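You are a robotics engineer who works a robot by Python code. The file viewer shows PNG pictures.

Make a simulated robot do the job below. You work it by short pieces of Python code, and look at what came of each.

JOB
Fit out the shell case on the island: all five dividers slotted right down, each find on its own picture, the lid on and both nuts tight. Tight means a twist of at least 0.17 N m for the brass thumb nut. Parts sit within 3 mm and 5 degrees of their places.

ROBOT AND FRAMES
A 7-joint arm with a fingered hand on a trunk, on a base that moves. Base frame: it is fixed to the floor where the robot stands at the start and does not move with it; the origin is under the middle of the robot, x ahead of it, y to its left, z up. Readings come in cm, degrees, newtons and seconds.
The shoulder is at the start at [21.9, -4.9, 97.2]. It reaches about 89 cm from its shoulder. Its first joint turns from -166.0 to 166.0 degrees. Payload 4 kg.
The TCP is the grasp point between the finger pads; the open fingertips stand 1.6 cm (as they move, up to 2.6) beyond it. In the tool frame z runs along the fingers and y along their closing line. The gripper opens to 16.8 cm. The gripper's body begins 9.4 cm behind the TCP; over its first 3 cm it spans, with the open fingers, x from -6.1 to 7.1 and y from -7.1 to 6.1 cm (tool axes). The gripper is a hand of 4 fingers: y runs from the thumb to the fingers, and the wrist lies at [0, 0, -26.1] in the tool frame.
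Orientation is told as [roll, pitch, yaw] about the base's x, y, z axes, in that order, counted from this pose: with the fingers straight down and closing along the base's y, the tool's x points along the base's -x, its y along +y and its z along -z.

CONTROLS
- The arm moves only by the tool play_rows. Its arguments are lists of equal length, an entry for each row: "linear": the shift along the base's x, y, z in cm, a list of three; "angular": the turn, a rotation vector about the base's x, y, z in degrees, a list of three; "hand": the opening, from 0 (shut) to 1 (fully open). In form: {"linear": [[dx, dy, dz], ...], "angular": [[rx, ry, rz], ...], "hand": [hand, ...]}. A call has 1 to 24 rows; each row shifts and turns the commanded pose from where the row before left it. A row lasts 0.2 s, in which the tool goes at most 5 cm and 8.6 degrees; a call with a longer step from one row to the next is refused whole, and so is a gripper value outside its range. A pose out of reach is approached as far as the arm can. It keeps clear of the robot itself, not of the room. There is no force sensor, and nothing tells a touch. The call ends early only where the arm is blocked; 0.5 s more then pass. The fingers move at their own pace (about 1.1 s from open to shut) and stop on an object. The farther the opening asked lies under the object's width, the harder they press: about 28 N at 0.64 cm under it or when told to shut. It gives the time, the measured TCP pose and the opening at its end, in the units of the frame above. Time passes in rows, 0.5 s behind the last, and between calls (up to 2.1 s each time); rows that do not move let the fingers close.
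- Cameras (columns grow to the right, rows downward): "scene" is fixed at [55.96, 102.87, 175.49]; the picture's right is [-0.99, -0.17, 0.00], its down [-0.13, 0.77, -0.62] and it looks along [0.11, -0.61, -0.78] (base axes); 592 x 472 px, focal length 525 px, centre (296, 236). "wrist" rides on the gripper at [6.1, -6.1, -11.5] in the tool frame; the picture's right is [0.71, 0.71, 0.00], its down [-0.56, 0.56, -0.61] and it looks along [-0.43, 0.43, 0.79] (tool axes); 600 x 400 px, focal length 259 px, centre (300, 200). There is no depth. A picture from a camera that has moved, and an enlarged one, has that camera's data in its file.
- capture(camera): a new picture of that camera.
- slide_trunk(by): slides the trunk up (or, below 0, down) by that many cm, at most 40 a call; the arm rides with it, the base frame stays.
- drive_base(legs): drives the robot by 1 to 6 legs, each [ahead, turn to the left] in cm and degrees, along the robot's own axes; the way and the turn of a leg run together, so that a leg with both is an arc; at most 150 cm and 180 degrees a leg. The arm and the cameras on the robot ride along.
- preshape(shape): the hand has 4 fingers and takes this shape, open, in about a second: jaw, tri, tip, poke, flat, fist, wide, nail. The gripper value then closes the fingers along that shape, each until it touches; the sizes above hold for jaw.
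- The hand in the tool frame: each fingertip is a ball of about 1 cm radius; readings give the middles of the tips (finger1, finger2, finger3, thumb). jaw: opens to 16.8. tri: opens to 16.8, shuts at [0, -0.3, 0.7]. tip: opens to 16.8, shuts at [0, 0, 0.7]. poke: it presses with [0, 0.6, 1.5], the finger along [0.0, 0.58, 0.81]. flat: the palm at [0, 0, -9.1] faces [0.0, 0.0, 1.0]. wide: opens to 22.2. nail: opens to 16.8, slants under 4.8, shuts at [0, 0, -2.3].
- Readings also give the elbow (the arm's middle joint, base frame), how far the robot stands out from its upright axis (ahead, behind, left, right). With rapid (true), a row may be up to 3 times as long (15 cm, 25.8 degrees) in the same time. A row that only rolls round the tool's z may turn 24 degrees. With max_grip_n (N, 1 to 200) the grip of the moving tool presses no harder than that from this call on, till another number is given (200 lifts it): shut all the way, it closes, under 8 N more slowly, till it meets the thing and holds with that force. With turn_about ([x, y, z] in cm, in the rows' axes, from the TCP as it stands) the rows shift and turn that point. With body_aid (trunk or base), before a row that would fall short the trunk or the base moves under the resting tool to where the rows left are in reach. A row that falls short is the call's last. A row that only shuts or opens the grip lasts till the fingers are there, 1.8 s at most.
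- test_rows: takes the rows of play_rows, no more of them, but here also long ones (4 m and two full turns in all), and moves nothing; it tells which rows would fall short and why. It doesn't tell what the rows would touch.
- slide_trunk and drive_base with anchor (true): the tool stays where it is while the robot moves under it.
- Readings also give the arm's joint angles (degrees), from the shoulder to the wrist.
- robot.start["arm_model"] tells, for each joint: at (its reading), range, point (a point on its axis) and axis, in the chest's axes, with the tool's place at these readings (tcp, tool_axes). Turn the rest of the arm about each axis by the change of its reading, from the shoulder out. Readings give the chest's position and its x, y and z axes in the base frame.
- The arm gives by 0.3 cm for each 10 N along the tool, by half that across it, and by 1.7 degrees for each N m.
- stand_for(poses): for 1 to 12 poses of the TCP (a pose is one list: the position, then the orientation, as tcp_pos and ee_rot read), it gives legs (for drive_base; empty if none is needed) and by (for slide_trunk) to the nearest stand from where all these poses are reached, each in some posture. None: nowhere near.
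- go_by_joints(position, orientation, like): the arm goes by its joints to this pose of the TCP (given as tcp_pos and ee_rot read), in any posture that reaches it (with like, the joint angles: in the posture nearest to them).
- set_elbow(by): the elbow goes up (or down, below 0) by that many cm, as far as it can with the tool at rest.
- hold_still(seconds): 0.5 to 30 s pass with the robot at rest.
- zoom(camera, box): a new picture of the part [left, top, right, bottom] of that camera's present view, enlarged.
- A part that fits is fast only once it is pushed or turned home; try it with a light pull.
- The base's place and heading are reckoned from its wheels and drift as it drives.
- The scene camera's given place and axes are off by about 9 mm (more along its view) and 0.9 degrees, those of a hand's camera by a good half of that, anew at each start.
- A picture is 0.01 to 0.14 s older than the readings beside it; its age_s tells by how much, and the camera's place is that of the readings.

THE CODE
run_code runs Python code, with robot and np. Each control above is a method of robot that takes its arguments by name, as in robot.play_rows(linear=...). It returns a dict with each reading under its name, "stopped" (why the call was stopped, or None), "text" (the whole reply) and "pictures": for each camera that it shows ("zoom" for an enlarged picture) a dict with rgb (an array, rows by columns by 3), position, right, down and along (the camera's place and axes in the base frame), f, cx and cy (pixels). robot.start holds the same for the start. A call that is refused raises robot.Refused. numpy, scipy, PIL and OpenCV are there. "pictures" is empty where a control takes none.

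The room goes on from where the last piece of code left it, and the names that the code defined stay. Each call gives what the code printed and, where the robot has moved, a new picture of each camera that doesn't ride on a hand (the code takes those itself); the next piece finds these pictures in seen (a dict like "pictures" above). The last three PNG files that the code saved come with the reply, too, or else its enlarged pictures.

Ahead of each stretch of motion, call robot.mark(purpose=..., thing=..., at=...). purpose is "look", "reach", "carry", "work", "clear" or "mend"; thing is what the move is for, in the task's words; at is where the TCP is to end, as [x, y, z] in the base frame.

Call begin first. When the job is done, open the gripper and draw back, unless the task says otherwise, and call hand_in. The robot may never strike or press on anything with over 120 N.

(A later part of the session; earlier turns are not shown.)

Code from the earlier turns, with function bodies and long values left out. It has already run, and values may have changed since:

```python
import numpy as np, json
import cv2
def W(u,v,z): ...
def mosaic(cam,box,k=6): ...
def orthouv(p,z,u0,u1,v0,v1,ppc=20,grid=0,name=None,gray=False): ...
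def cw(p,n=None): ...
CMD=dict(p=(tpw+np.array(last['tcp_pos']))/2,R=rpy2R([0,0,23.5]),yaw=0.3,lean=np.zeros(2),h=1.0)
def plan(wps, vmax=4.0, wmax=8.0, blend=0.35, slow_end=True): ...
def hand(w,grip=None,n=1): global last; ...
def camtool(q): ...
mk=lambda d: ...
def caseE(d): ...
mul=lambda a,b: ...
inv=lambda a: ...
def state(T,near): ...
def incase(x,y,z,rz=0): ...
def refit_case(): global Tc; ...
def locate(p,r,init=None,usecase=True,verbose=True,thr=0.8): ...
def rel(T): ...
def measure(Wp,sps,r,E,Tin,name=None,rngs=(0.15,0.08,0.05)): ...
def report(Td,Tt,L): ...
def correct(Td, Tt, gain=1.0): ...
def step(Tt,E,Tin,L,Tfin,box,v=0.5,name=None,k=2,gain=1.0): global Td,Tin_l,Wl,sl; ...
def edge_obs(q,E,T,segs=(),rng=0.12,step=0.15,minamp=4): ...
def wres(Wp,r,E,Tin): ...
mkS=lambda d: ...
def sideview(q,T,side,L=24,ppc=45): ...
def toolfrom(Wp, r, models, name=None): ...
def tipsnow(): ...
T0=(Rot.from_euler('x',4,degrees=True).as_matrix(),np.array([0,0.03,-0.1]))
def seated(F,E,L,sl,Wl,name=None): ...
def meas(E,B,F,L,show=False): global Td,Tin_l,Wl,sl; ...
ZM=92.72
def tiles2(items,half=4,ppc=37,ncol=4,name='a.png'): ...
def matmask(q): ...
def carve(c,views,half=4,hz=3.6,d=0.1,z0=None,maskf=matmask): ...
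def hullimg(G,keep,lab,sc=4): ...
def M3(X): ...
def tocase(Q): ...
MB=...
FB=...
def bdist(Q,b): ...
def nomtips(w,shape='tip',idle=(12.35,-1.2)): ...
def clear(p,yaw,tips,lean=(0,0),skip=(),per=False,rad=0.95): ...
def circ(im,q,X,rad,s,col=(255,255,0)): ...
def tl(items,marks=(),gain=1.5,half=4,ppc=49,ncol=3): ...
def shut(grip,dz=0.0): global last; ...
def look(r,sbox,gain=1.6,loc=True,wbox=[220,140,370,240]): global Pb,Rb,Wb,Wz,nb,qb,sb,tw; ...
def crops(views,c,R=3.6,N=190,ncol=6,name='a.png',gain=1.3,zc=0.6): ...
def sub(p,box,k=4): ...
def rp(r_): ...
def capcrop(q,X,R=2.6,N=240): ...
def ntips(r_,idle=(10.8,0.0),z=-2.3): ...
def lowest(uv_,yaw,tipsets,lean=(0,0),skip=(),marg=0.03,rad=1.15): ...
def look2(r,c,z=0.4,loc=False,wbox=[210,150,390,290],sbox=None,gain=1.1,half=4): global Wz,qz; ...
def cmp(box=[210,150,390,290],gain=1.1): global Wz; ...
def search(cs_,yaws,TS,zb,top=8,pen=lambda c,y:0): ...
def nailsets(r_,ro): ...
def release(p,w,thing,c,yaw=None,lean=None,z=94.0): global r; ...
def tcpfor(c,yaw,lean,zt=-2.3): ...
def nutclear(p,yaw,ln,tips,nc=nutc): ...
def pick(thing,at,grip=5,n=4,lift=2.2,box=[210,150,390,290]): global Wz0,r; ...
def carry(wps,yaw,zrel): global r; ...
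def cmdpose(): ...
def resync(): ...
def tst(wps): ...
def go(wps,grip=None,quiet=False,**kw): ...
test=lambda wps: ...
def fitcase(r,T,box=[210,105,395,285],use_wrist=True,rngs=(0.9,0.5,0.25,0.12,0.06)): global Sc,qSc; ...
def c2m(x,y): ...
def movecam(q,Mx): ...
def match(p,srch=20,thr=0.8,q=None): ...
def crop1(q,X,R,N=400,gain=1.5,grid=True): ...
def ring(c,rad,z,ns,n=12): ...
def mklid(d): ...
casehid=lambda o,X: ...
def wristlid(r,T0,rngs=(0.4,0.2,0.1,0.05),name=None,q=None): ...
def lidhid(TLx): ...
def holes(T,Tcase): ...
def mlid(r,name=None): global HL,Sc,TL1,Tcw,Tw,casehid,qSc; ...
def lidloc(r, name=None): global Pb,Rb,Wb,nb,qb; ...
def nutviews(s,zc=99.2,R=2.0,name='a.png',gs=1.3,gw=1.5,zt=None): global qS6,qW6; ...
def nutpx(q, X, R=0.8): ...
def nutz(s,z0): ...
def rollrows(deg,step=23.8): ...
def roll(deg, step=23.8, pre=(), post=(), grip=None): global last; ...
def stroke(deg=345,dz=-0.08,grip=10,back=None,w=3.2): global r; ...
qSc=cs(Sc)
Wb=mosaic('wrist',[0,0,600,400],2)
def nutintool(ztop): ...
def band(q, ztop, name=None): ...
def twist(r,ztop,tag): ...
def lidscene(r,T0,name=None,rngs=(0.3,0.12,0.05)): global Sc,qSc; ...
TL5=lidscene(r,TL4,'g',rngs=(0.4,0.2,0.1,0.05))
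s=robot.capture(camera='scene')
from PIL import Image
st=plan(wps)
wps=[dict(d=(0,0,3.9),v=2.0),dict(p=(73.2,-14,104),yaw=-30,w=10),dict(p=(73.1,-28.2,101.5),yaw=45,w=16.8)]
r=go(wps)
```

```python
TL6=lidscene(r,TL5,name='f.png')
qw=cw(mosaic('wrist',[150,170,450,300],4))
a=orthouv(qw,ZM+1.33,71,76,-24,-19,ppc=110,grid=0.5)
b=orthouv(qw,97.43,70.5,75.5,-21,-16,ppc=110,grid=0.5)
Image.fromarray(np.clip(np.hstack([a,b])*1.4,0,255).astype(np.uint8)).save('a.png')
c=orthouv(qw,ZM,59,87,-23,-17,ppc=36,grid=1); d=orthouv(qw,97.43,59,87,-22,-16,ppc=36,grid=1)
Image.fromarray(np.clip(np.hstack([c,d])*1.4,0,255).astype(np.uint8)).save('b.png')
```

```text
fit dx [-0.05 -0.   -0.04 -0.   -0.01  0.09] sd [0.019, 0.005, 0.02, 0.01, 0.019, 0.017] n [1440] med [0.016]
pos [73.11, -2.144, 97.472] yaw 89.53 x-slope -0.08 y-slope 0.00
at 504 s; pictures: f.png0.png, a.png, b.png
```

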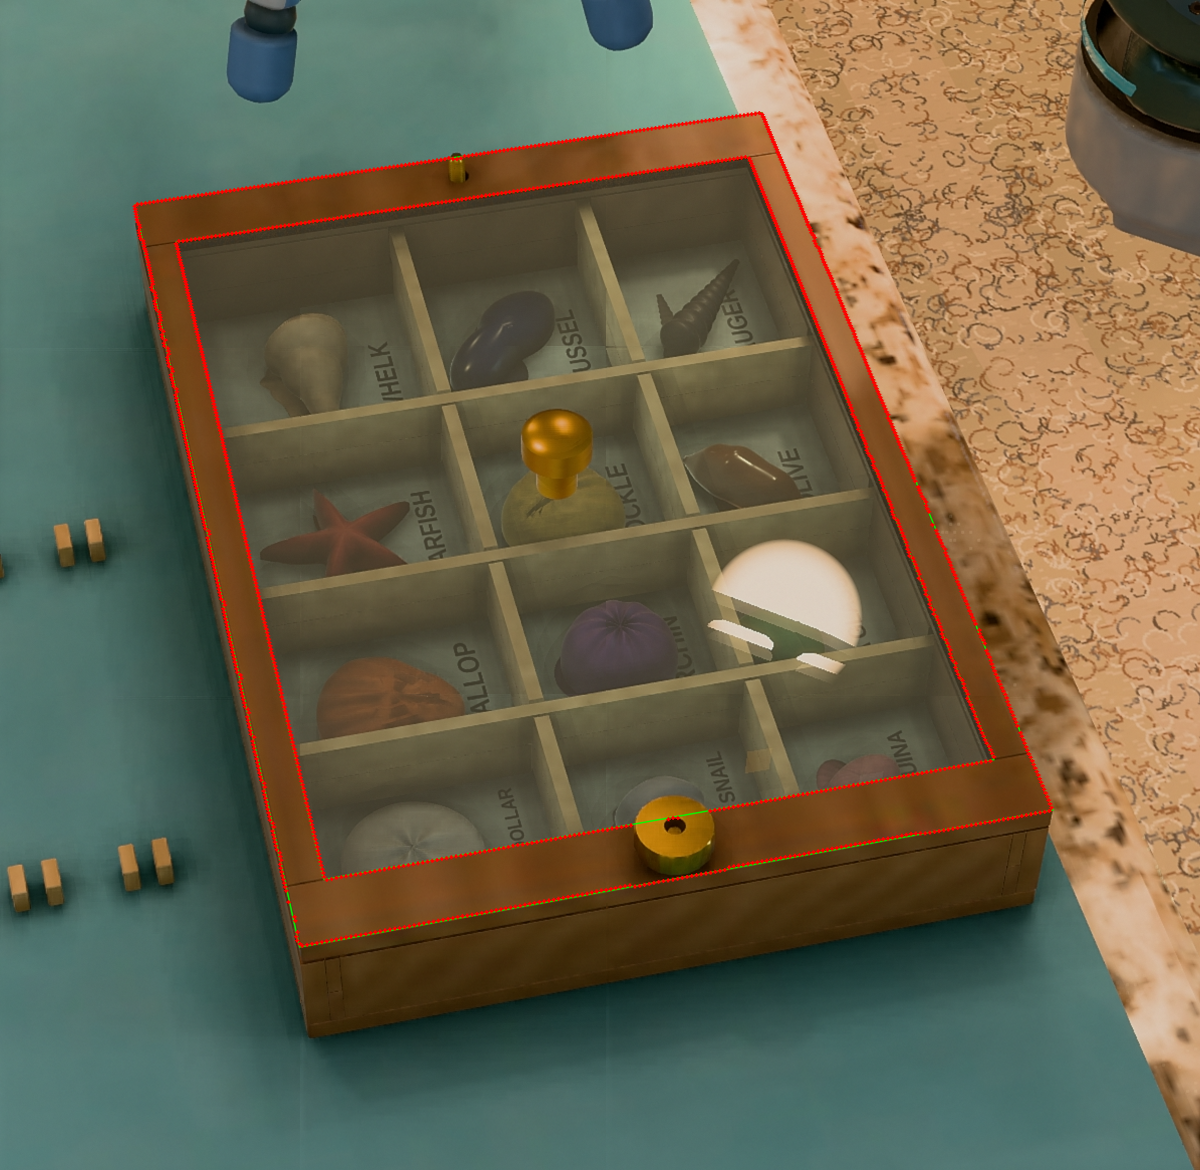

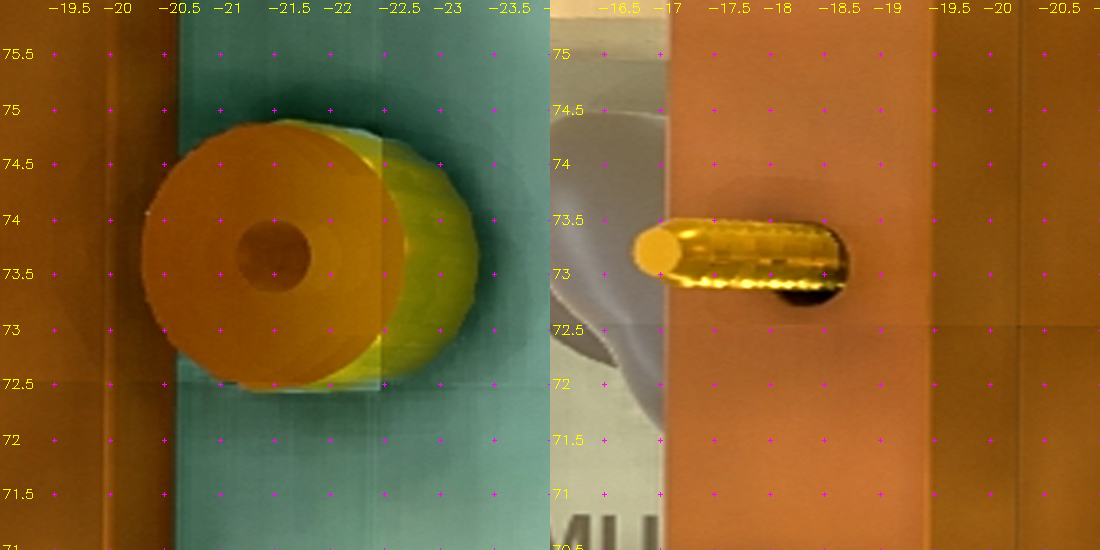

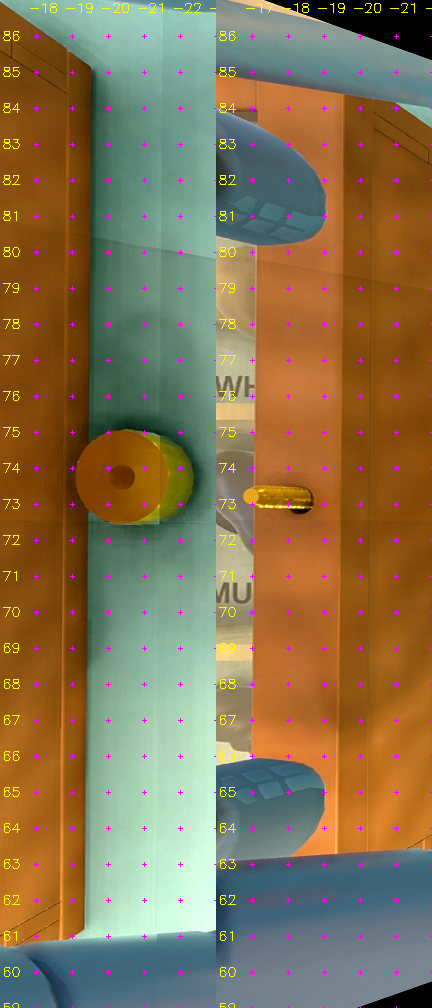

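```python
robot.mark(purpose='mend',thing='shell case (ease it back, away from the second nut)',at=W(73.15,-23.8,95.8).tolist())
r=go([dict(p=(73.15,-28.2,96.6),v=2.5),dict(p=(73.15,-27.6,95.8),v=1.0),dict(p=(73.15,-23.8,95.8),v=0.6)],grip=30)
look(r,None,loc=False,wbox=None)
T0=TL6.copy(); T0[:3,3]+=W(0,3.3,0)
TL7=lidscene(r,T0,name='f',rngs=(0.6,0.3,0.12,0.05))
Image.fromarray(np.clip(Wb['rgb']*1.2,0,255).astype(np.uint8)).save('w.png')
```

```text
t 506.4 stopped None tcp [ 73.08 -24.83  95.99] err [-0.07 -1.03  0.19] roterr [-0.14 -0.28 -0.6 ] grip 16.72 
  tips [[9.37, -0.01, 0.68], [0.01, 8.93, 0.81], [-8.88, -0.06, 0.77], [0.0, -9.37, 0.77]] q [37.9, -14.8, 1.4, 125.7, 0.2, 52.5, -157.3] trunk 0.2
tcp [ 72.89 -24.52  95.99] -cmd [-0.26 -0.72  0.19] tips [[66.22, -31.1, 95.3], [66.62, -18.17, 95.14], [79.26, -18.34, 95.23], [79.46, -31.2, 95.26]]
Traceback (most recent call last):
  File "code290", line 4, in <module>
    T0=TL6.copy(); T0[:3,3]+=W(0,3.3,0)
       ^^^^^^^^
AttributeError: 'tuple' object has no attribute 'copy'
at 506 s; pictures: scene, 3241_zoom.png, 3242_zoom.png, 3243_zoom.png
```

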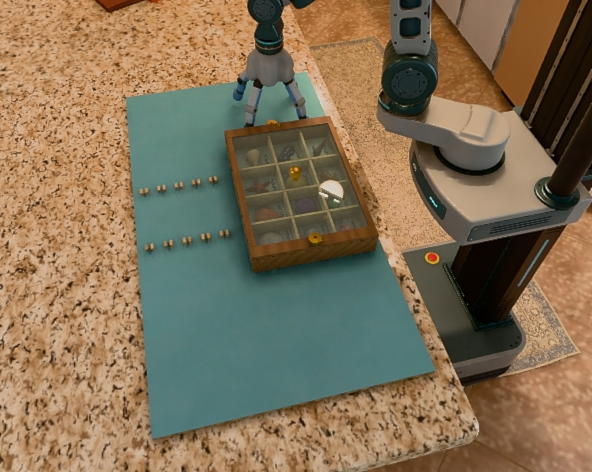

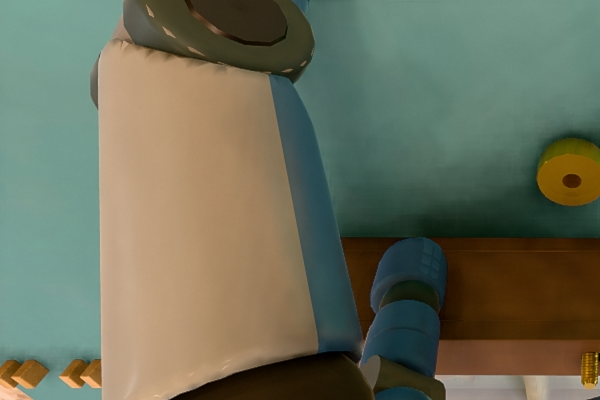

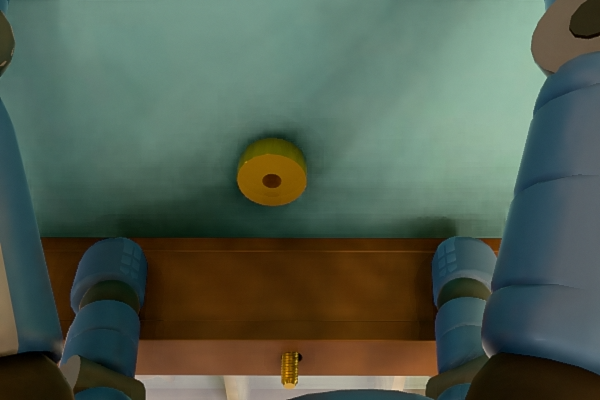

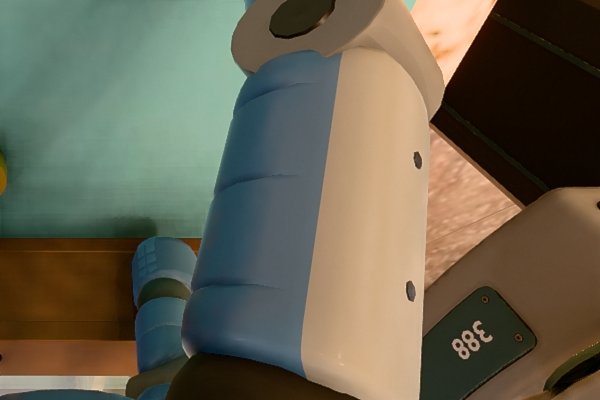

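```python
print(TL6)
def shiftT(T,du,dv):
    a,b=T
    return (a+W(du,dv,0),b) if np.shape(a)==(3,) else (a,b+W(du,dv,0))
TL7=lidscene(r,shiftT(TL6,0,2.4),name='f',rngs=(0.6,0.3,0.12,0.05))
qw=cw(mosaic('wrist',[150,150,450,300],4))
a=orthouv(qw,ZM+1.33,71,76,-24,-19,ppc=110,grid=0.5)
b=orthouv(qw,ZM,71,76,-20,-15,ppc=110,grid=0.5)
Image.fromarray(np.clip(np.hstack([a,b])*1.4,0,255).astype(np.uint8)).save('a.png')
s=robot.capture(camera='scene'); print(s['text'])
```

```text
(array([[ 0.39, -0.92, -0.  ],
       [-0.92, -0.39,  0.  ],
       [-0.  ,  0.  , -1.  ]]), array([68.04, 26.83, 97.47]))
fit dx [ 0.08 -0.03  0.   -0.   -0.02  0.26] sd [0.005, 0.003, 0.003, 0.012, 0.016, 0.017] n [1433] med [0.018]
pos [73.14, 0.172, 97.471] yaw 89.26 x-slope -0.10 y-slope 0.00
taken
at 506 s; pictures: f0.png, a.png
```

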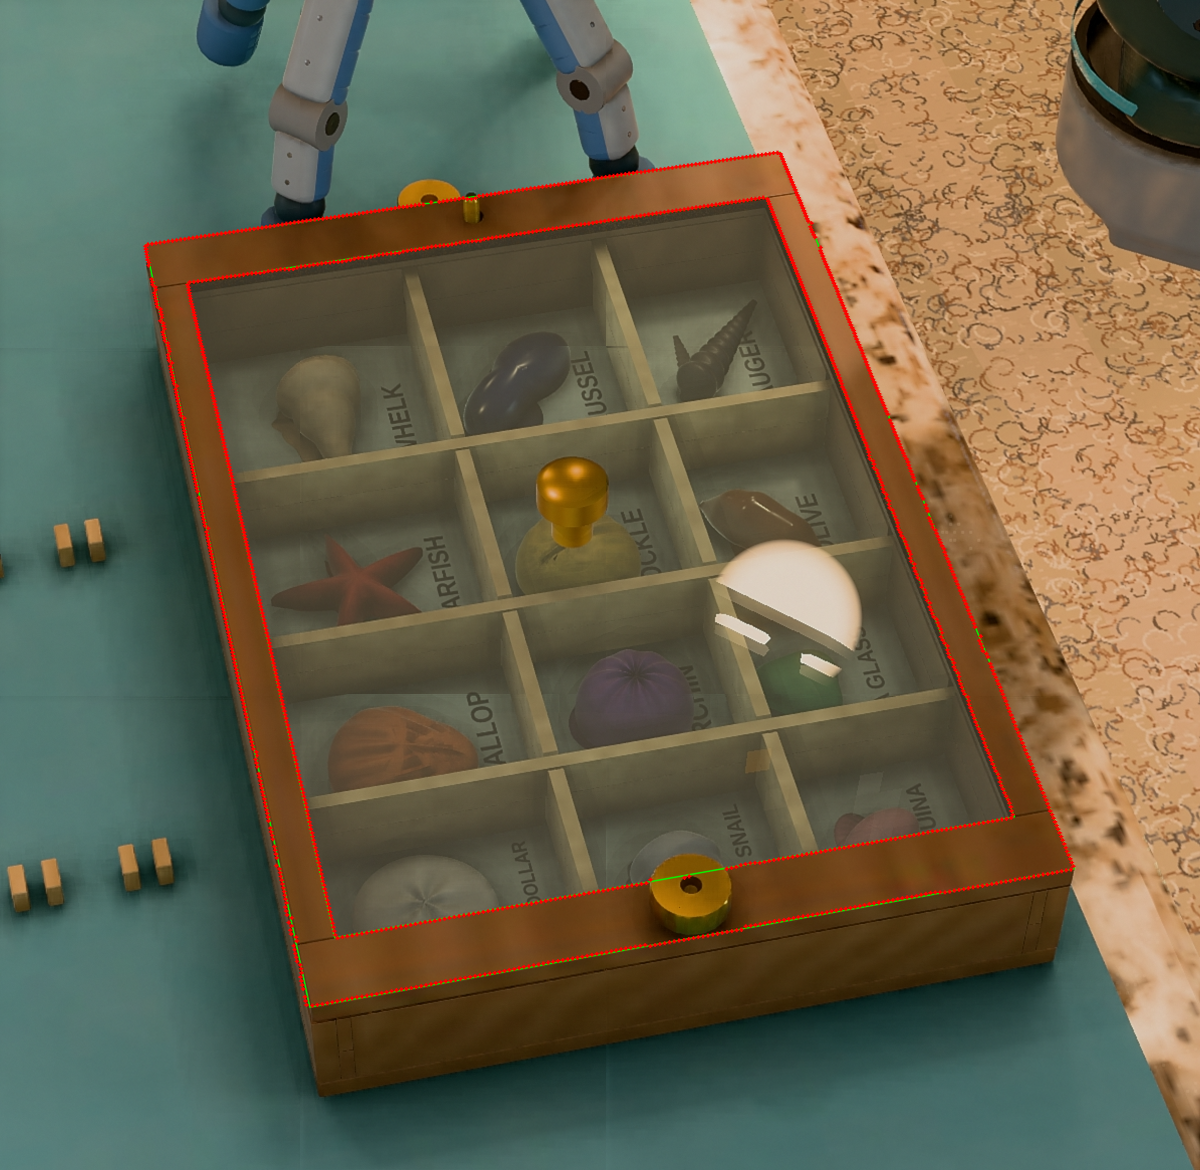

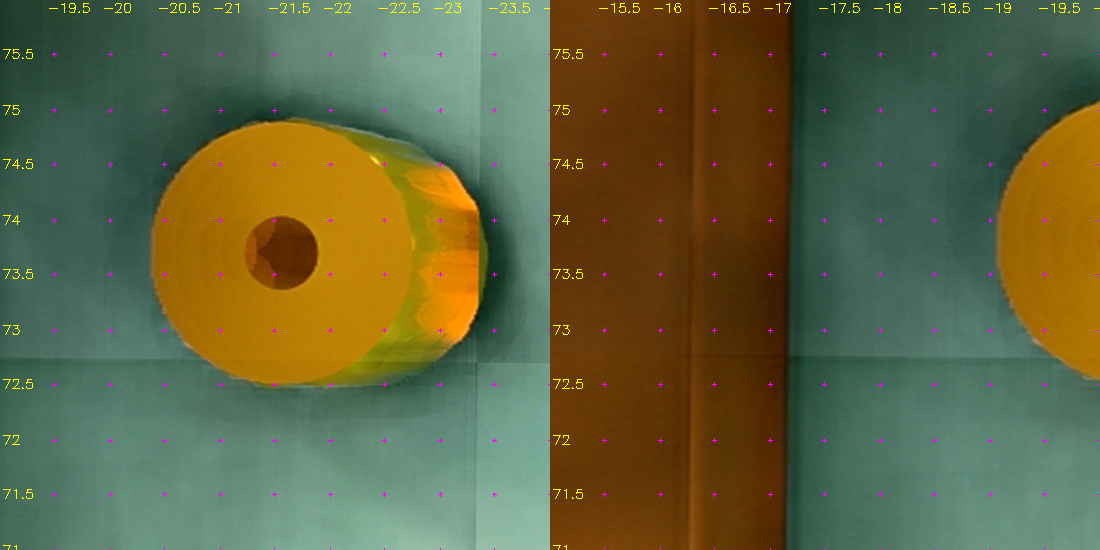

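```python
robot.mark(purpose='mend',thing='shell case (room for the fingers at the second nut)',at=W(73.15,-22.8,95.8).tolist())
r=go([dict(p=(73.15,-22.8,95.8),v=0.4)])
TL8=lidscene(r,shiftT(TL7,0,1.0),name=None,rngs=(0.6,0.3,0.12,0.05))
qw=cw(mosaic('wrist',[200,130,400,260],6))
a=orthouv(qw,ZM+1.33,71,76,-24,-19,ppc=110,grid=0.5)
b=orthouv(qSc,ZM+1.33,71,76,-24,-19,ppc=110,grid=0.5)
Image.fromarray(np.clip(np.hstack([a,b])*1.4,0,255).astype(np.uint8)).save('a.png')
print(M3(camtool(qw)[0]))
```

```text
t 507.8 stopped None tcp [ 73.15 -23.64  95.89] err [ 0.   -0.84  0.09] roterr [-0.71 -0.28 -0.5 ] grip 16.78 
  tips [[9.37, -0.01, 0.68], [0.01, 9.61, 0.44], [-9.58, -0.07, 0.57], [0.0, -9.37, 0.77]] q [36.6, -15.5, 0.3, 127.1, 1.0, 52.0, -156.0] trunk 0.2
fit dx [-0.48  0.01 -0.   -0.   -0.    0.27] sd [0.005, 0.003, 0.003, 0.011, 0.009, 0.017] n [1428] med [0.018]
pos [73.135, 1.65, 97.473] yaw 88.99 x-slope -0.10 y-slope 0.01
[ 72.91 -23.48  95.84]
at 508 s; pictures: scene, a.png
```

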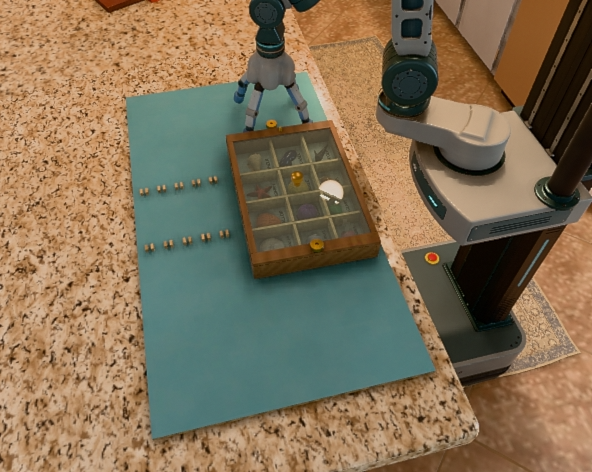

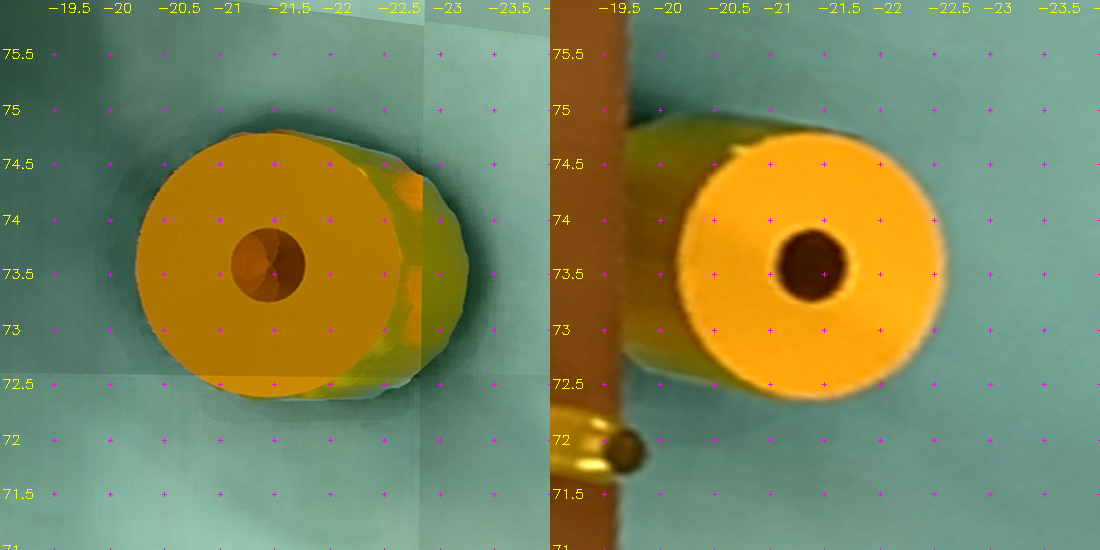

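```python
CC=np.array([73.135,1.65]); cth=np.radians(-1.0)
MB['nutB']=(72.36,74.8,-22.62,-20.18,94.05); MB.pop('nutA',None)
sk=tuple(FB.keys())+('mat',)
for p,w in [((73.15,-23.5,95.9),16.8),((73.3,-22.6,95.9),14),((73.4,-22.2,95.9),11),((73.5,-21.8,95.9),8),((73.58,-21.4,95.9),5),((73.58,-21.4,95.9),3.6),((73.58,-21.4,94.6),4.2),((73.58,-21.4,94.6),3.6),((73.58,-21.4,94.6),2.3),((73.58,-21.4,98),2.3)]:
    print(p,w,clear(p,45,nomtips(w,'jaw'),skip=sk+(('nutB',) if w<3 else ()),per=True,rad=1.15))
```

```text
(73.15, -23.5, 95.9) 16.8 [('granite', 2.29), ('wall-v', 0.07), ('wall-v', -0.16), ('granite', 2.29)]
(73.3, -22.6, 95.9) 14 [('granite', 2.29), ('wall-v', 0.11), ('wall-v', -0.08), ('granite', 2.29)]
(73.4, -22.2, 95.9) 11 [('granite', 2.29), ('wall-v', 0.39), ('wall-v', 0.22), ('granite', 2.29)]
(73.5, -21.8, 95.9) 8 [('granite', 2.29), ('wall-v', 0.69), ('wall-v', 0.55), ('granite', 2.29)]
(73.58, -21.4, 95.9) 5 [('nutB', 0.95), ('nutB', 0.95), ('wall-v', 0.89), ('nutB', 0.95)]
(73.58, -21.4, 95.9) 3.6 [('nutB', 0.43), ('nutB', 0.43), ('nutB', 0.43), ('nutB', 0.43)]
(73.58, -21.4, 94.6) 4.2 [('nutB', 0.17), ('nutB', 0.17), ('nutB', 0.17), ('nutB', 0.17)]
(73.58, -21.4, 94.6) 3.6 [('nutB', -0.13), ('nutB', -0.13), ('nutB', -0.13), ('nutB', -0.13)]
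(73.58, -21.4, 94.6) 2.3 [('granite', 0.99), ('granite', 0.99), ('wall-v', 0.97), ('granite', 0.99)]
(73.58, -21.4, 98) 2.3 [('granite', 4.39), ('wall-v', 2.56), ('wall-v', 2.49), ('granite', 4.39)]
at 508 s; pictures: none, as the robot has not moved
```

```python
robot.mark(purpose='reach',thing='second brass thumb nut',at=W(73.6,-21.35,94.6).tolist())
r=go([dict(p=(73.25,-23.0,95.8),w=8,t=3),dict(p=(73.62,-21.35,95.7),w=4.0,t=4)],grip=12)
im,q=nutintool(ZM+1.33); Image.fromarray(im).save('a.png')
tw=M3(camtool(q)[0]+np.array(r['fingertips'])@camtool(q)[1].T); print(np.round(tw,2))
```

```text
t 511.6 stopped None tcp [ 73.54 -21.34  95.89] err [-0.08  0.01  0.19] roterr [ 0.07 -0.07  0.  ] grip 4.45 
  tips [[2.67, 0.04, 0.49], [0.05, 2.72, 0.45], [-2.69, 0.04, 0.51], [-0.07, -2.96, 0.52]] q [34.8, -15.9, 0.1, 127.5, -0.2, 52.4, -153.4] trunk 0.2
tcp cam [ 73.45 -21.43  95.85]
[[ 71.54 -23.29  95.36]
 [ 71.5  -19.54  95.4 ]
 [ 75.33 -19.5   95.34]
 [ 75.59 -23.48  95.32]]
at 512 s; pictures: scene, a.png
```

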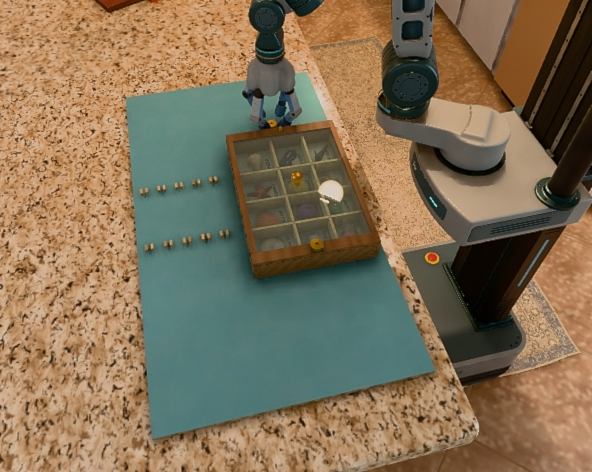

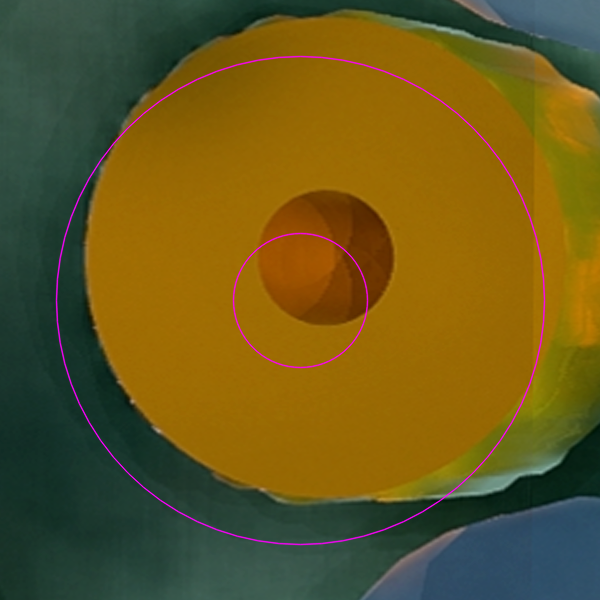

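```python
r=go([dict(p=(73.82,-21.47,94.52),w=3.6,v=0.6)])
r=hand(0,grip=7,n=4)
im,q=nutintool(ZM+1.33); Image.fromarray(im).save('a.png')
tw=M3(camtool(q)[0]+np.array(r['fingertips'])@camtool(q)[1].T); print(np.round(tw,2))
```

```text
t 512.8 stopped None tcp [ 73.75 -21.6   94.65] err [-0.07 -0.13  0.13] roterr [ 0.07 -0.07  0.  ] grip 3.64 
  tips [[2.67, -0.06, 0.67], [-0.01, 2.73, 0.68], [-2.84, 0.0, 0.64], [0.05, -2.8, 0.71]] q [34.9, -15.9, 2.2, 127.7, -0.2, 50.1, -153.5] trunk 0.2
t 514.5 stopped None tcp [ 73.73 -21.59  94.65] err [-0.09 -0.12  0.13] roterr [ 0.07 -0.07  0.  ] grip 2.07 
  tips [[1.96, -0.01, 0.61], [0.08, 1.95, 0.73], [-1.98, -0.05, 0.7], [-0.01, -1.84, 0.59]] q [34.9, -15.9, 2.1, 127.8, -0.2, 50.1, -153.5] trunk 0.2
tcp cam [ 73.74 -21.56  94.6 ]
[[ 72.36 -22.95  93.99]
 [ 72.3  -20.23  93.87]
 [ 75.17 -20.19  93.9 ]
 [ 75.04 -22.85  94.01]]
at 515 s; pictures: scene, a.png
```

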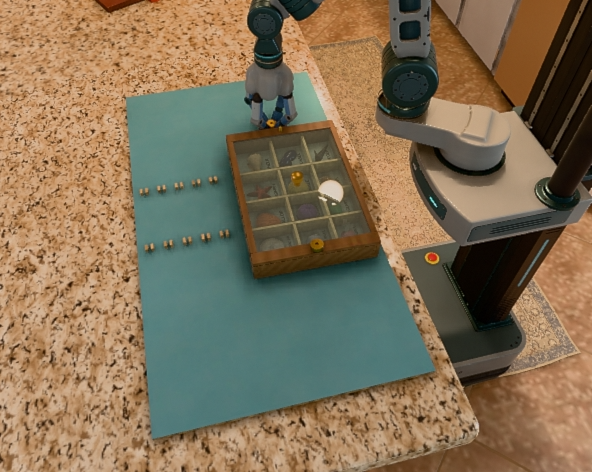

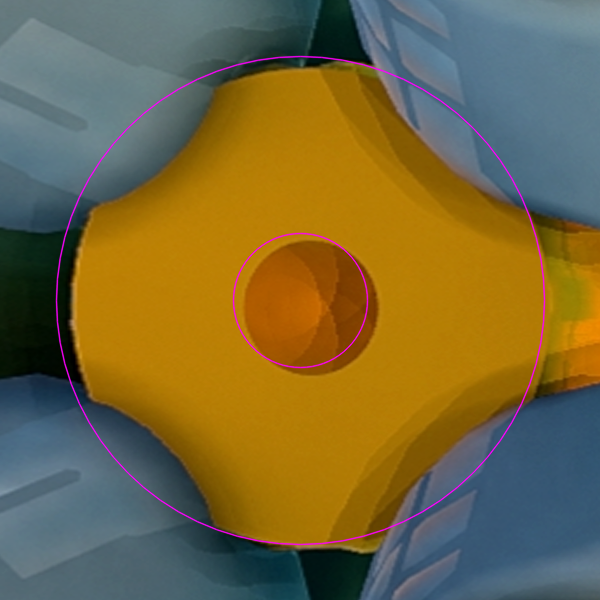

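```python
sB=np.array([72.93,-14.70])
robot.mark(purpose='carry',thing='second brass thumb nut',at=W(sB[0],sB[1],99.8).tolist())
r=go([dict(d=(0,0,1.2),v=0.8),dict(p=(73.8,-21.3,100.6),v=2.0),dict(p=(73.4,-18.5,101.4),yaw=39,v=2.0),dict(p=(sB[0]+0.1,sB[1]+0.1,101.3),yaw=33,v=1.5)])
nutviews(sB,zc=99.2)
```

```text
t 517.0 stopped None tcp [ 73.1  -14.73 101.5 ] err [ 0.07 -0.13  0.2 ] roterr [-0.11  0.17  0.3 ] grip 2.07 
  tips [[1.96, -0.01, 0.61], [0.08, 1.95, 0.73], [-1.98, -0.05, 0.7], [-0.01, -1.84, 0.59]] q [24.3, -13.0, -11.6, 127.3, 0.4, 64.5, -134.5] trunk 0.2
at 517 s; pictures: scene, a.png
```

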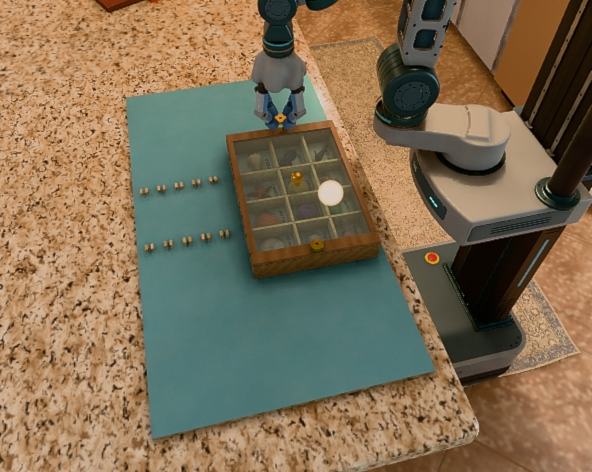

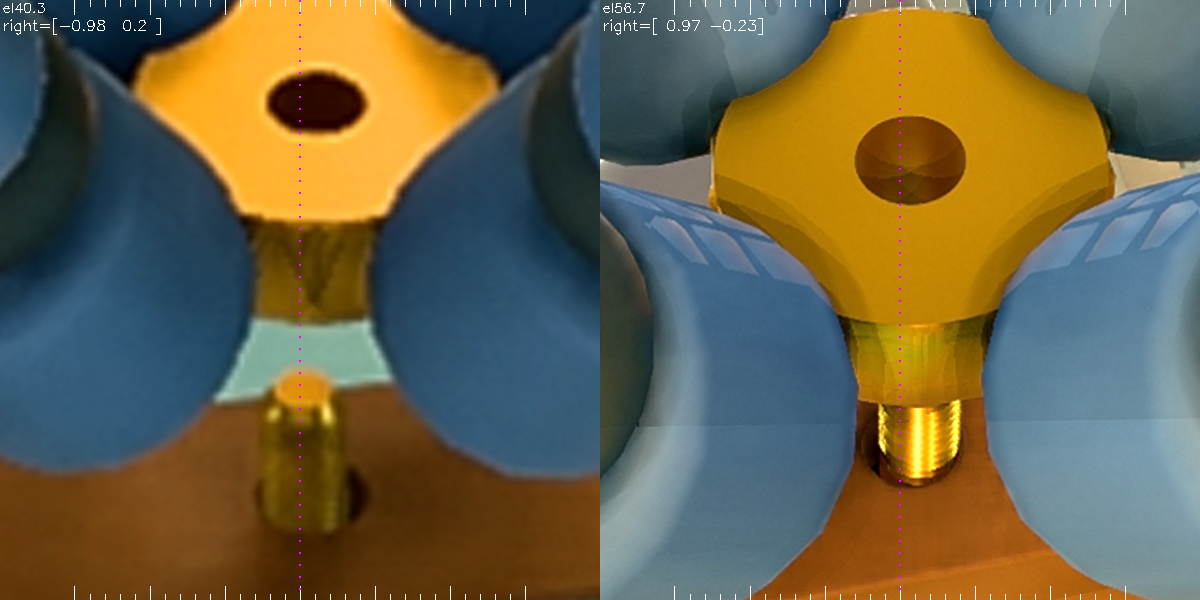

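```python
def ray_from_crop(q,X,R,N,x,y):
    o=np.array(q['position']); d=X-o; d/=np.linalg.norm(d); e1=np.cross(d,[0,0,1.]); e1/=np.linalg.norm(e1); e2=np.cross(d,e1)
    P=X+(x-N/2)*2*R/N*e1+(y-N/2)*2*R/N*e2; v=P-o; return o,v/np.linalg.norm(v)
def tri2(rs):
    A_=sum(np.eye(3)-np.outer(v,v) for o,v in rs); b=sum((np.eye(3)-np.outer(v,v))@o for o,v in rs); P=np.linalg.solve(A_,b)
    return M3(P),[round(float(np.linalg.norm(np.cross(P-o,v))),3) for o,v in rs]
X=W(sB[0],sB[1],99.2)
print('nut',tri2([ray_from_crop(qS6,X,2,600,317,102.5),ray_from_crop(qW6,X,2,600,310.5,160)]))
o,v=ray_from_crop(qS6,X,2,600,303.5,388.5)
for z in (98.4,98.5,98.6): print('stud top scene',z,M3(o+v*(z-o[2])/v[2]))
ims=[]
for q_,g in((qS6,2.2),(qW6,1.8)):
    im=orthouv(q_,97.46,sB[0]-1,sB[0]+1,sB[1]-1,sB[1]+1,ppc=300); im=np.clip(im*g,0,255).astype(np.uint8)
    for a in np.arange(-1,1,0.1):
        for b in np.arange(-1,1,0.1): cv2.circle(im,(int(round(300+a*300)),int(round(300+b*300))),1,(255,0,255) if abs(a)>1e-6 and abs(b)>1e-6 else (0,255,0),-1)
    ims.append(im)
Image.fromarray(np.hstack(ims)).save('a.png')
```

```text
nut (array([ 72.89, -14.76, 100.86]), [0.087, 0.087])
stud top scene 98.4 [ 72.9  -14.72  98.4 ]
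stud top scene 98.5 [ 72.93 -14.61  98.5 ]
stud top scene 98.6 [ 72.95 -14.49  98.6 ]
at 517 s; pictures: a.png
```

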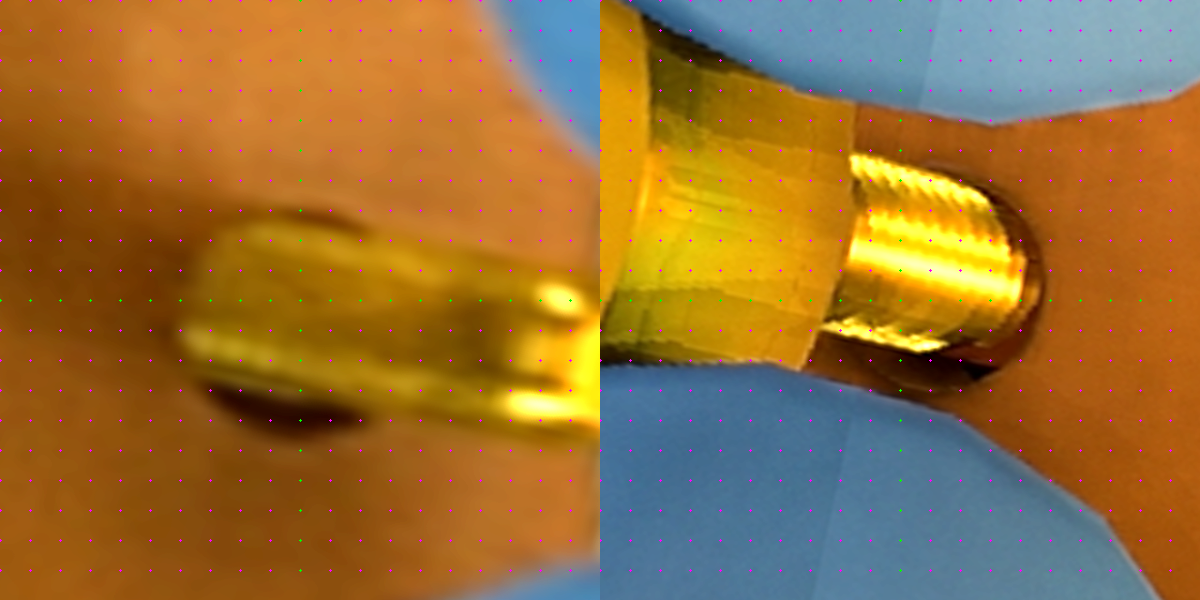

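```python
r=go([dict(d=(0.08,-0.04,-0.85),v=0.45)])
nutviews(sB,zc=98.8); nutz(sB,100.0)
```

```text
t 517.9 stopped None tcp [ 73.05 -14.64 100.6 ] err [-0.06 -0.    0.15] roterr [-0.11  0.17  0.3 ] grip 2.07 
  tips [[1.96, -0.01, 0.61], [0.08, 1.95, 0.73], [-1.98, -0.05, 0.7], [-0.01, -1.84, 0.59]] q [24.3, -13.1, -10.8, 128.3, 0.2, 62.6, -134.3] trunk 0.2
nut side 0.053 top z 99.907
at 518 s; pictures: scene, a.png
```

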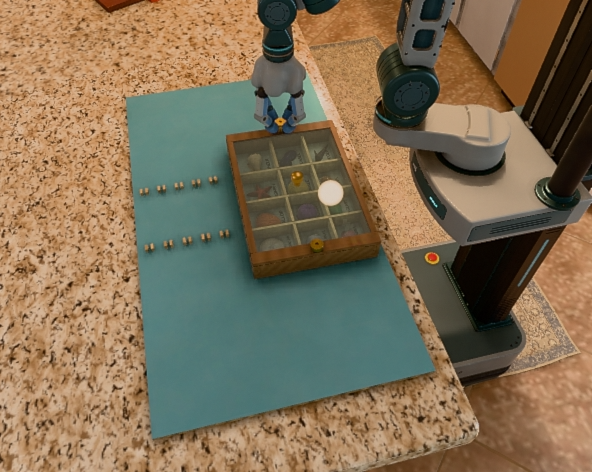

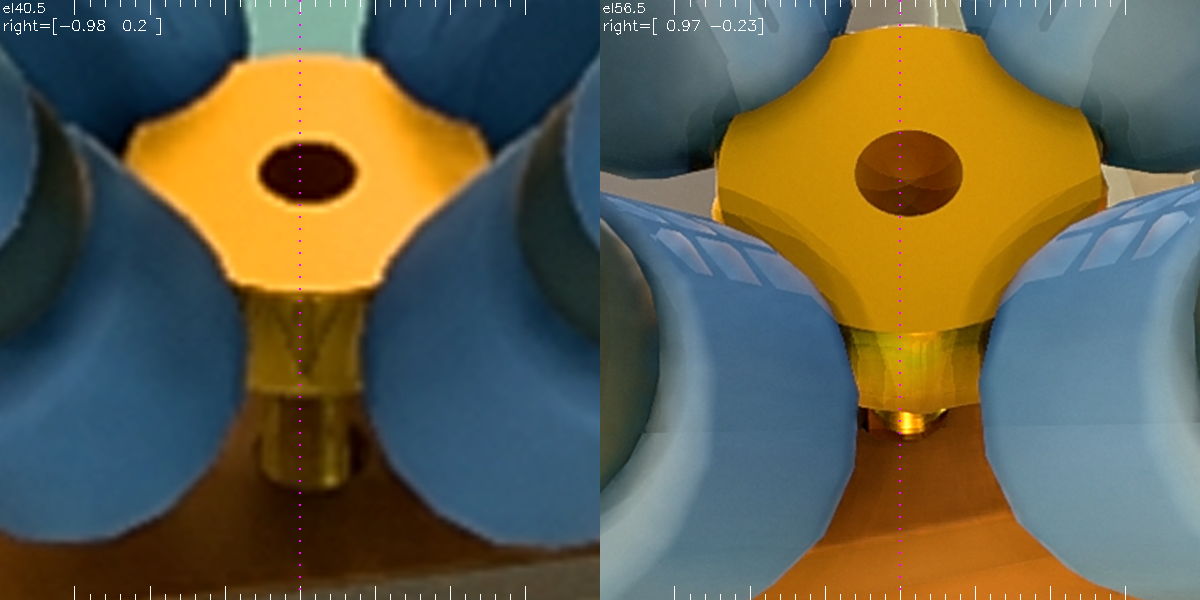

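```python
X=W(sB[0],sB[1],98.8)
print('nut',tri2([ray_from_crop(qS6,X,2,600,308,172.5),ray_from_crop(qW6,X,2,600,308.5,173)]),'tcp cam',M3(camtool(qW6)[0]))
ims=[]
for q_,g in((qS6,2.2),(qW6,1.8)):
    im=orthouv(q_,97.46,sB[0]-1,sB[0]+1,sB[1]-1,sB[1]+1,ppc=300); im=np.clip(im*g,0,255).astype(np.uint8)
    for a in np.arange(-1,1,0.1):
        for b in np.arange(-1,1,0.1): cv2.circle(im,(int(round(300+a*300)),int(round(300+b*300))),1,(255,0,255) if abs(a)>1e-6 and abs(b)>1e-6 else (0,255,0),-1)
    ims.append(im)
Image.fromarray(np.hstack(ims)).save('a.png')
```

```text
nut (array([ 72.96, -14.56, 100.03]), [0.055, 0.055]) tcp cam [ 73.05 -14.59 100.67]
at 518 s; pictures: a.png
```

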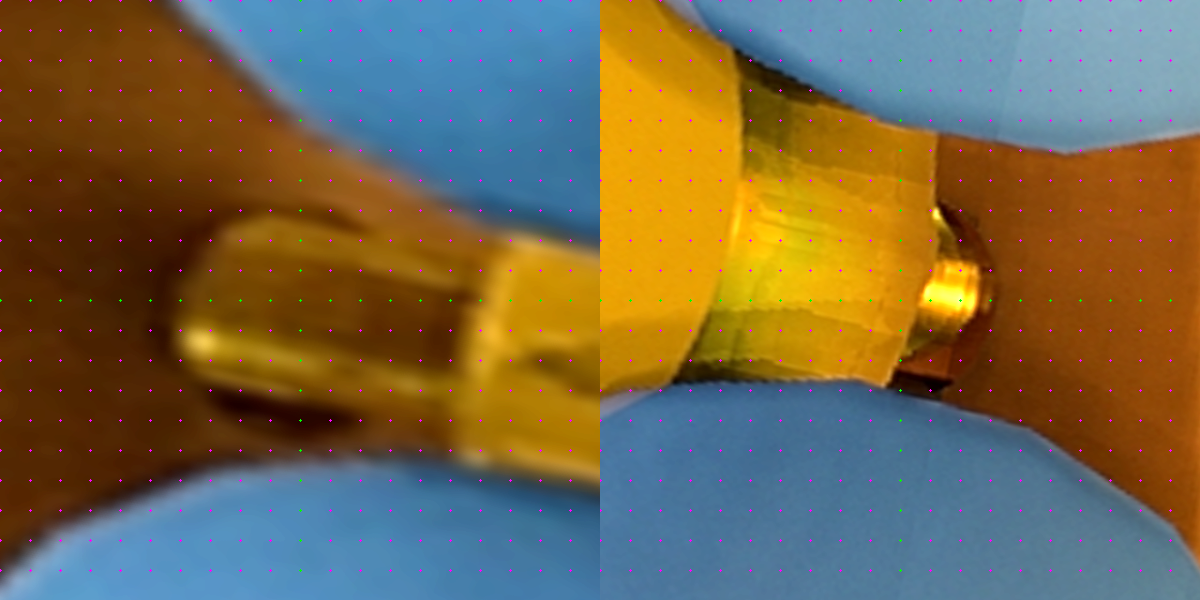

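```python
r=go([dict(d=(0.0,-0.12,-0.2),t=1),dict(d=(0,0,-0.5),v=0.25)])
nutviews(sB,zc=98.6); nutz(sB,99.3); print(M3(CMD['p']))
```

```text
t 518.9 stopped None tcp [ 73.09 -14.7   99.96] err [-0.02  0.06  0.21] roterr [-0.08  0.31  0.3 ] grip 2.1 
  tips [[1.92, 0.02, 0.58], [0.08, 1.95, 0.73], [-1.98, -0.05, 0.7], [-0.01, -1.84, 0.59]] q [24.5, -13.1, -10.1, 129.3, 0.1, 61.0, -134.4] trunk 0.2
nut side 0.032 top z 99.257
[ 73.11 -14.76  99.75]
at 519 s; pictures: scene, a.png
```

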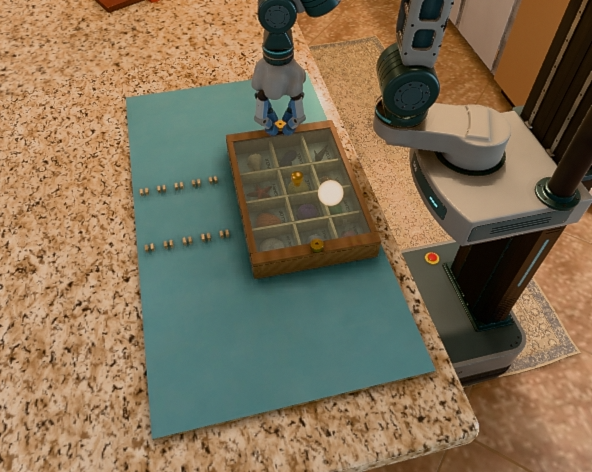

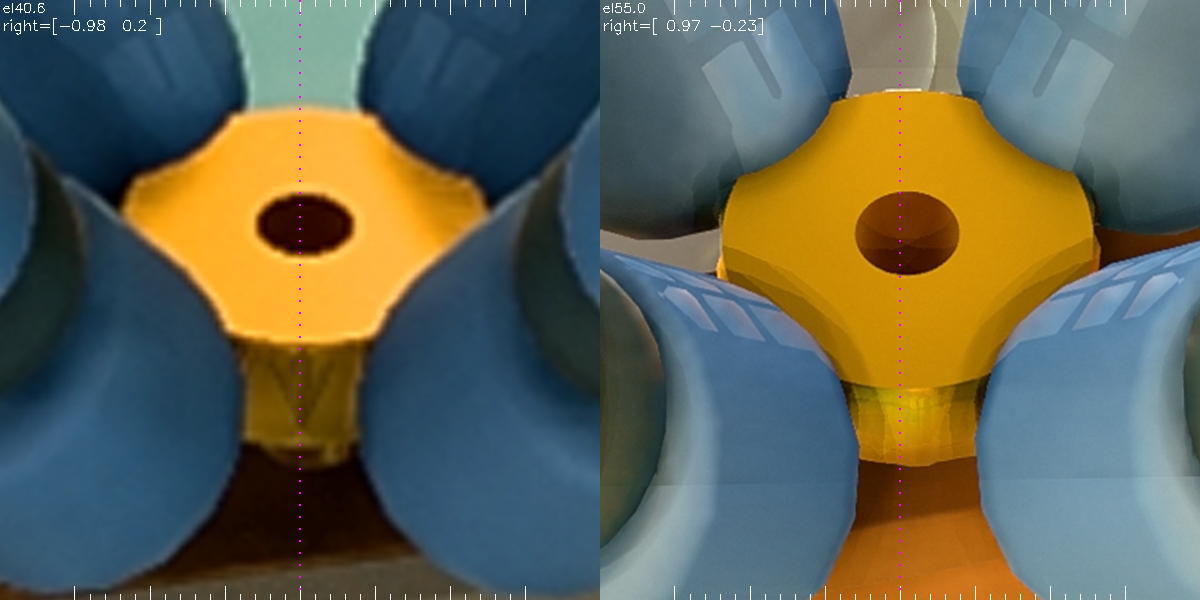

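```python
robot.mark(purpose='work',thing='second brass thumb nut',at=W(73.1,-14.76,99.57).tolist())
r=roll(-270,step=13.6,pre=[(-0.18,0)],grip=9)
nutviews(sB,zc=98.6); nutz(sB,99.2); print(M3(CMD['p']),CMD['yaw'],M3(camtool(qW6)[0]))
```

```text
t 523.9 stopped None tcp [ 73.02 -14.77  99.77] err [-0.09 -0.01  0.2 ] roterr [-0.05  0.08 -0.1 ] grip 2.14 
  tips [[1.92, 0.02, 0.58], [-0.04, 1.88, 0.57], [-1.98, -0.05, 0.7], [-0.01, -1.84, 0.59]] q [-13.4, 46.7, -3.3, 122.7, 0.1, 60.7, 114.0] trunk 0.2
nut side 0.023 top z 99.058
[ 73.11 -14.76  99.57] -237.0 [ 72.95 -14.67  99.71]
at 524 s; pictures: scene, a.png
```

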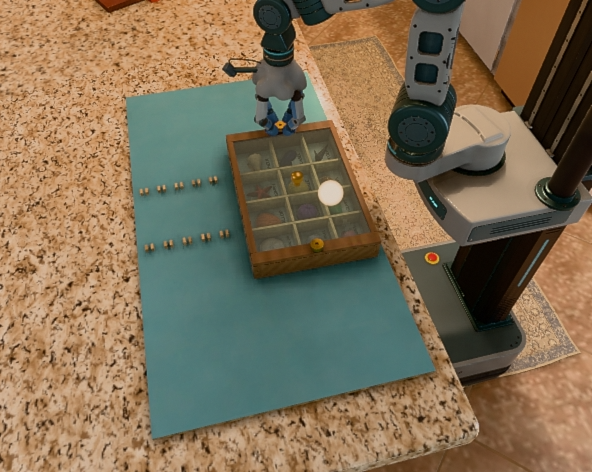

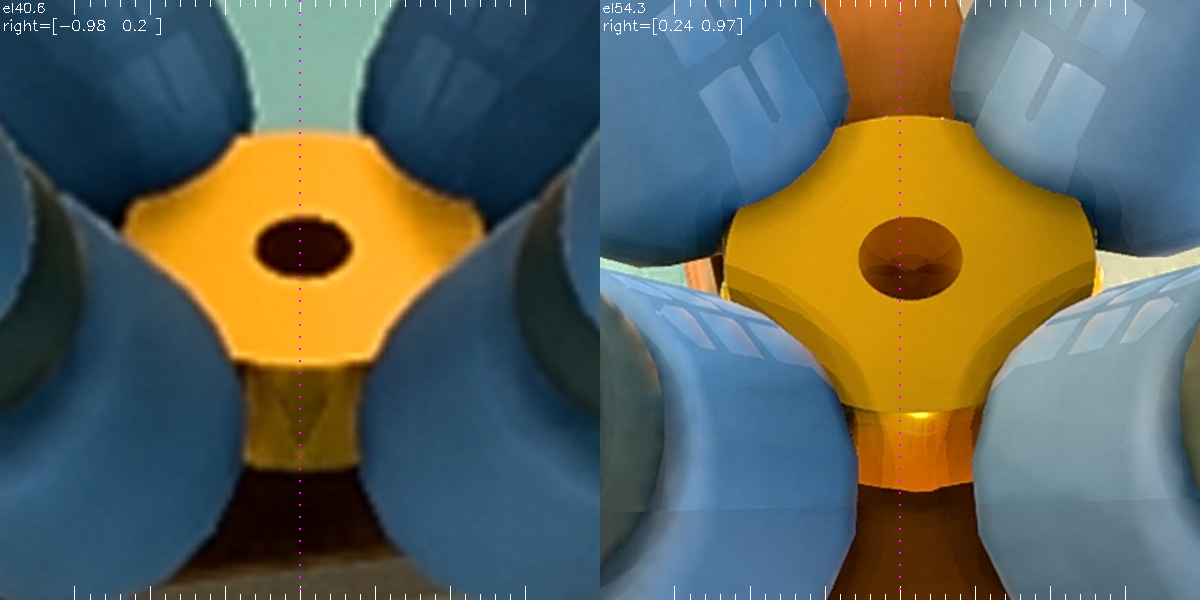

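```python
r=roll(270,step=23.8,pre=[(0,3.6)],post=[(-0.25,3.6)])
nutviews(sB,zc=98.6); nutz(sB,99.1); print(M3(CMD['p']),CMD['yaw'],M3(camtool(qW6)[0]))
TL9=lidscene(r,TL8,name=None)
im,q=nutintool(99.06); a=np.array(Image.open('a.png')); Image.fromarray(np.hstack([a,im])).save('a.png')
```

```text
t 528.0 stopped None tcp [ 72.96 -14.83  99.53] err [-0.15 -0.07  0.21] roterr [-0.17 -0.11  0.2 ] grip 3.71 
  tips [[2.7, 0.02, 0.59], [-0.02, 2.69, 0.61], [-2.67, -0.01, 0.67], [0.03, -2.76, 0.62]] q [24.9, -13.7, -10.0, 130.2, 0.2, 59.7, -134.2] trunk 0.2
nut side 0.023 top z 99.058
[ 73.11 -14.76  99.32] 33.0 [ 72.96 -14.74  99.48]
fit dx [ 0.03  0.01 -0.   -0.    0.02 -0.01] sd [0.006, 0.003, 0.004, 0.011, 0.018, 0.018] n [1313] med [0.021]
pos [73.125, 1.619, 97.474] yaw 89.01 x-slope -0.08 y-slope 0.01
tcp cam [ 72.96 -14.74  99.48]
at 528 s; pictures: scene, a.png
```

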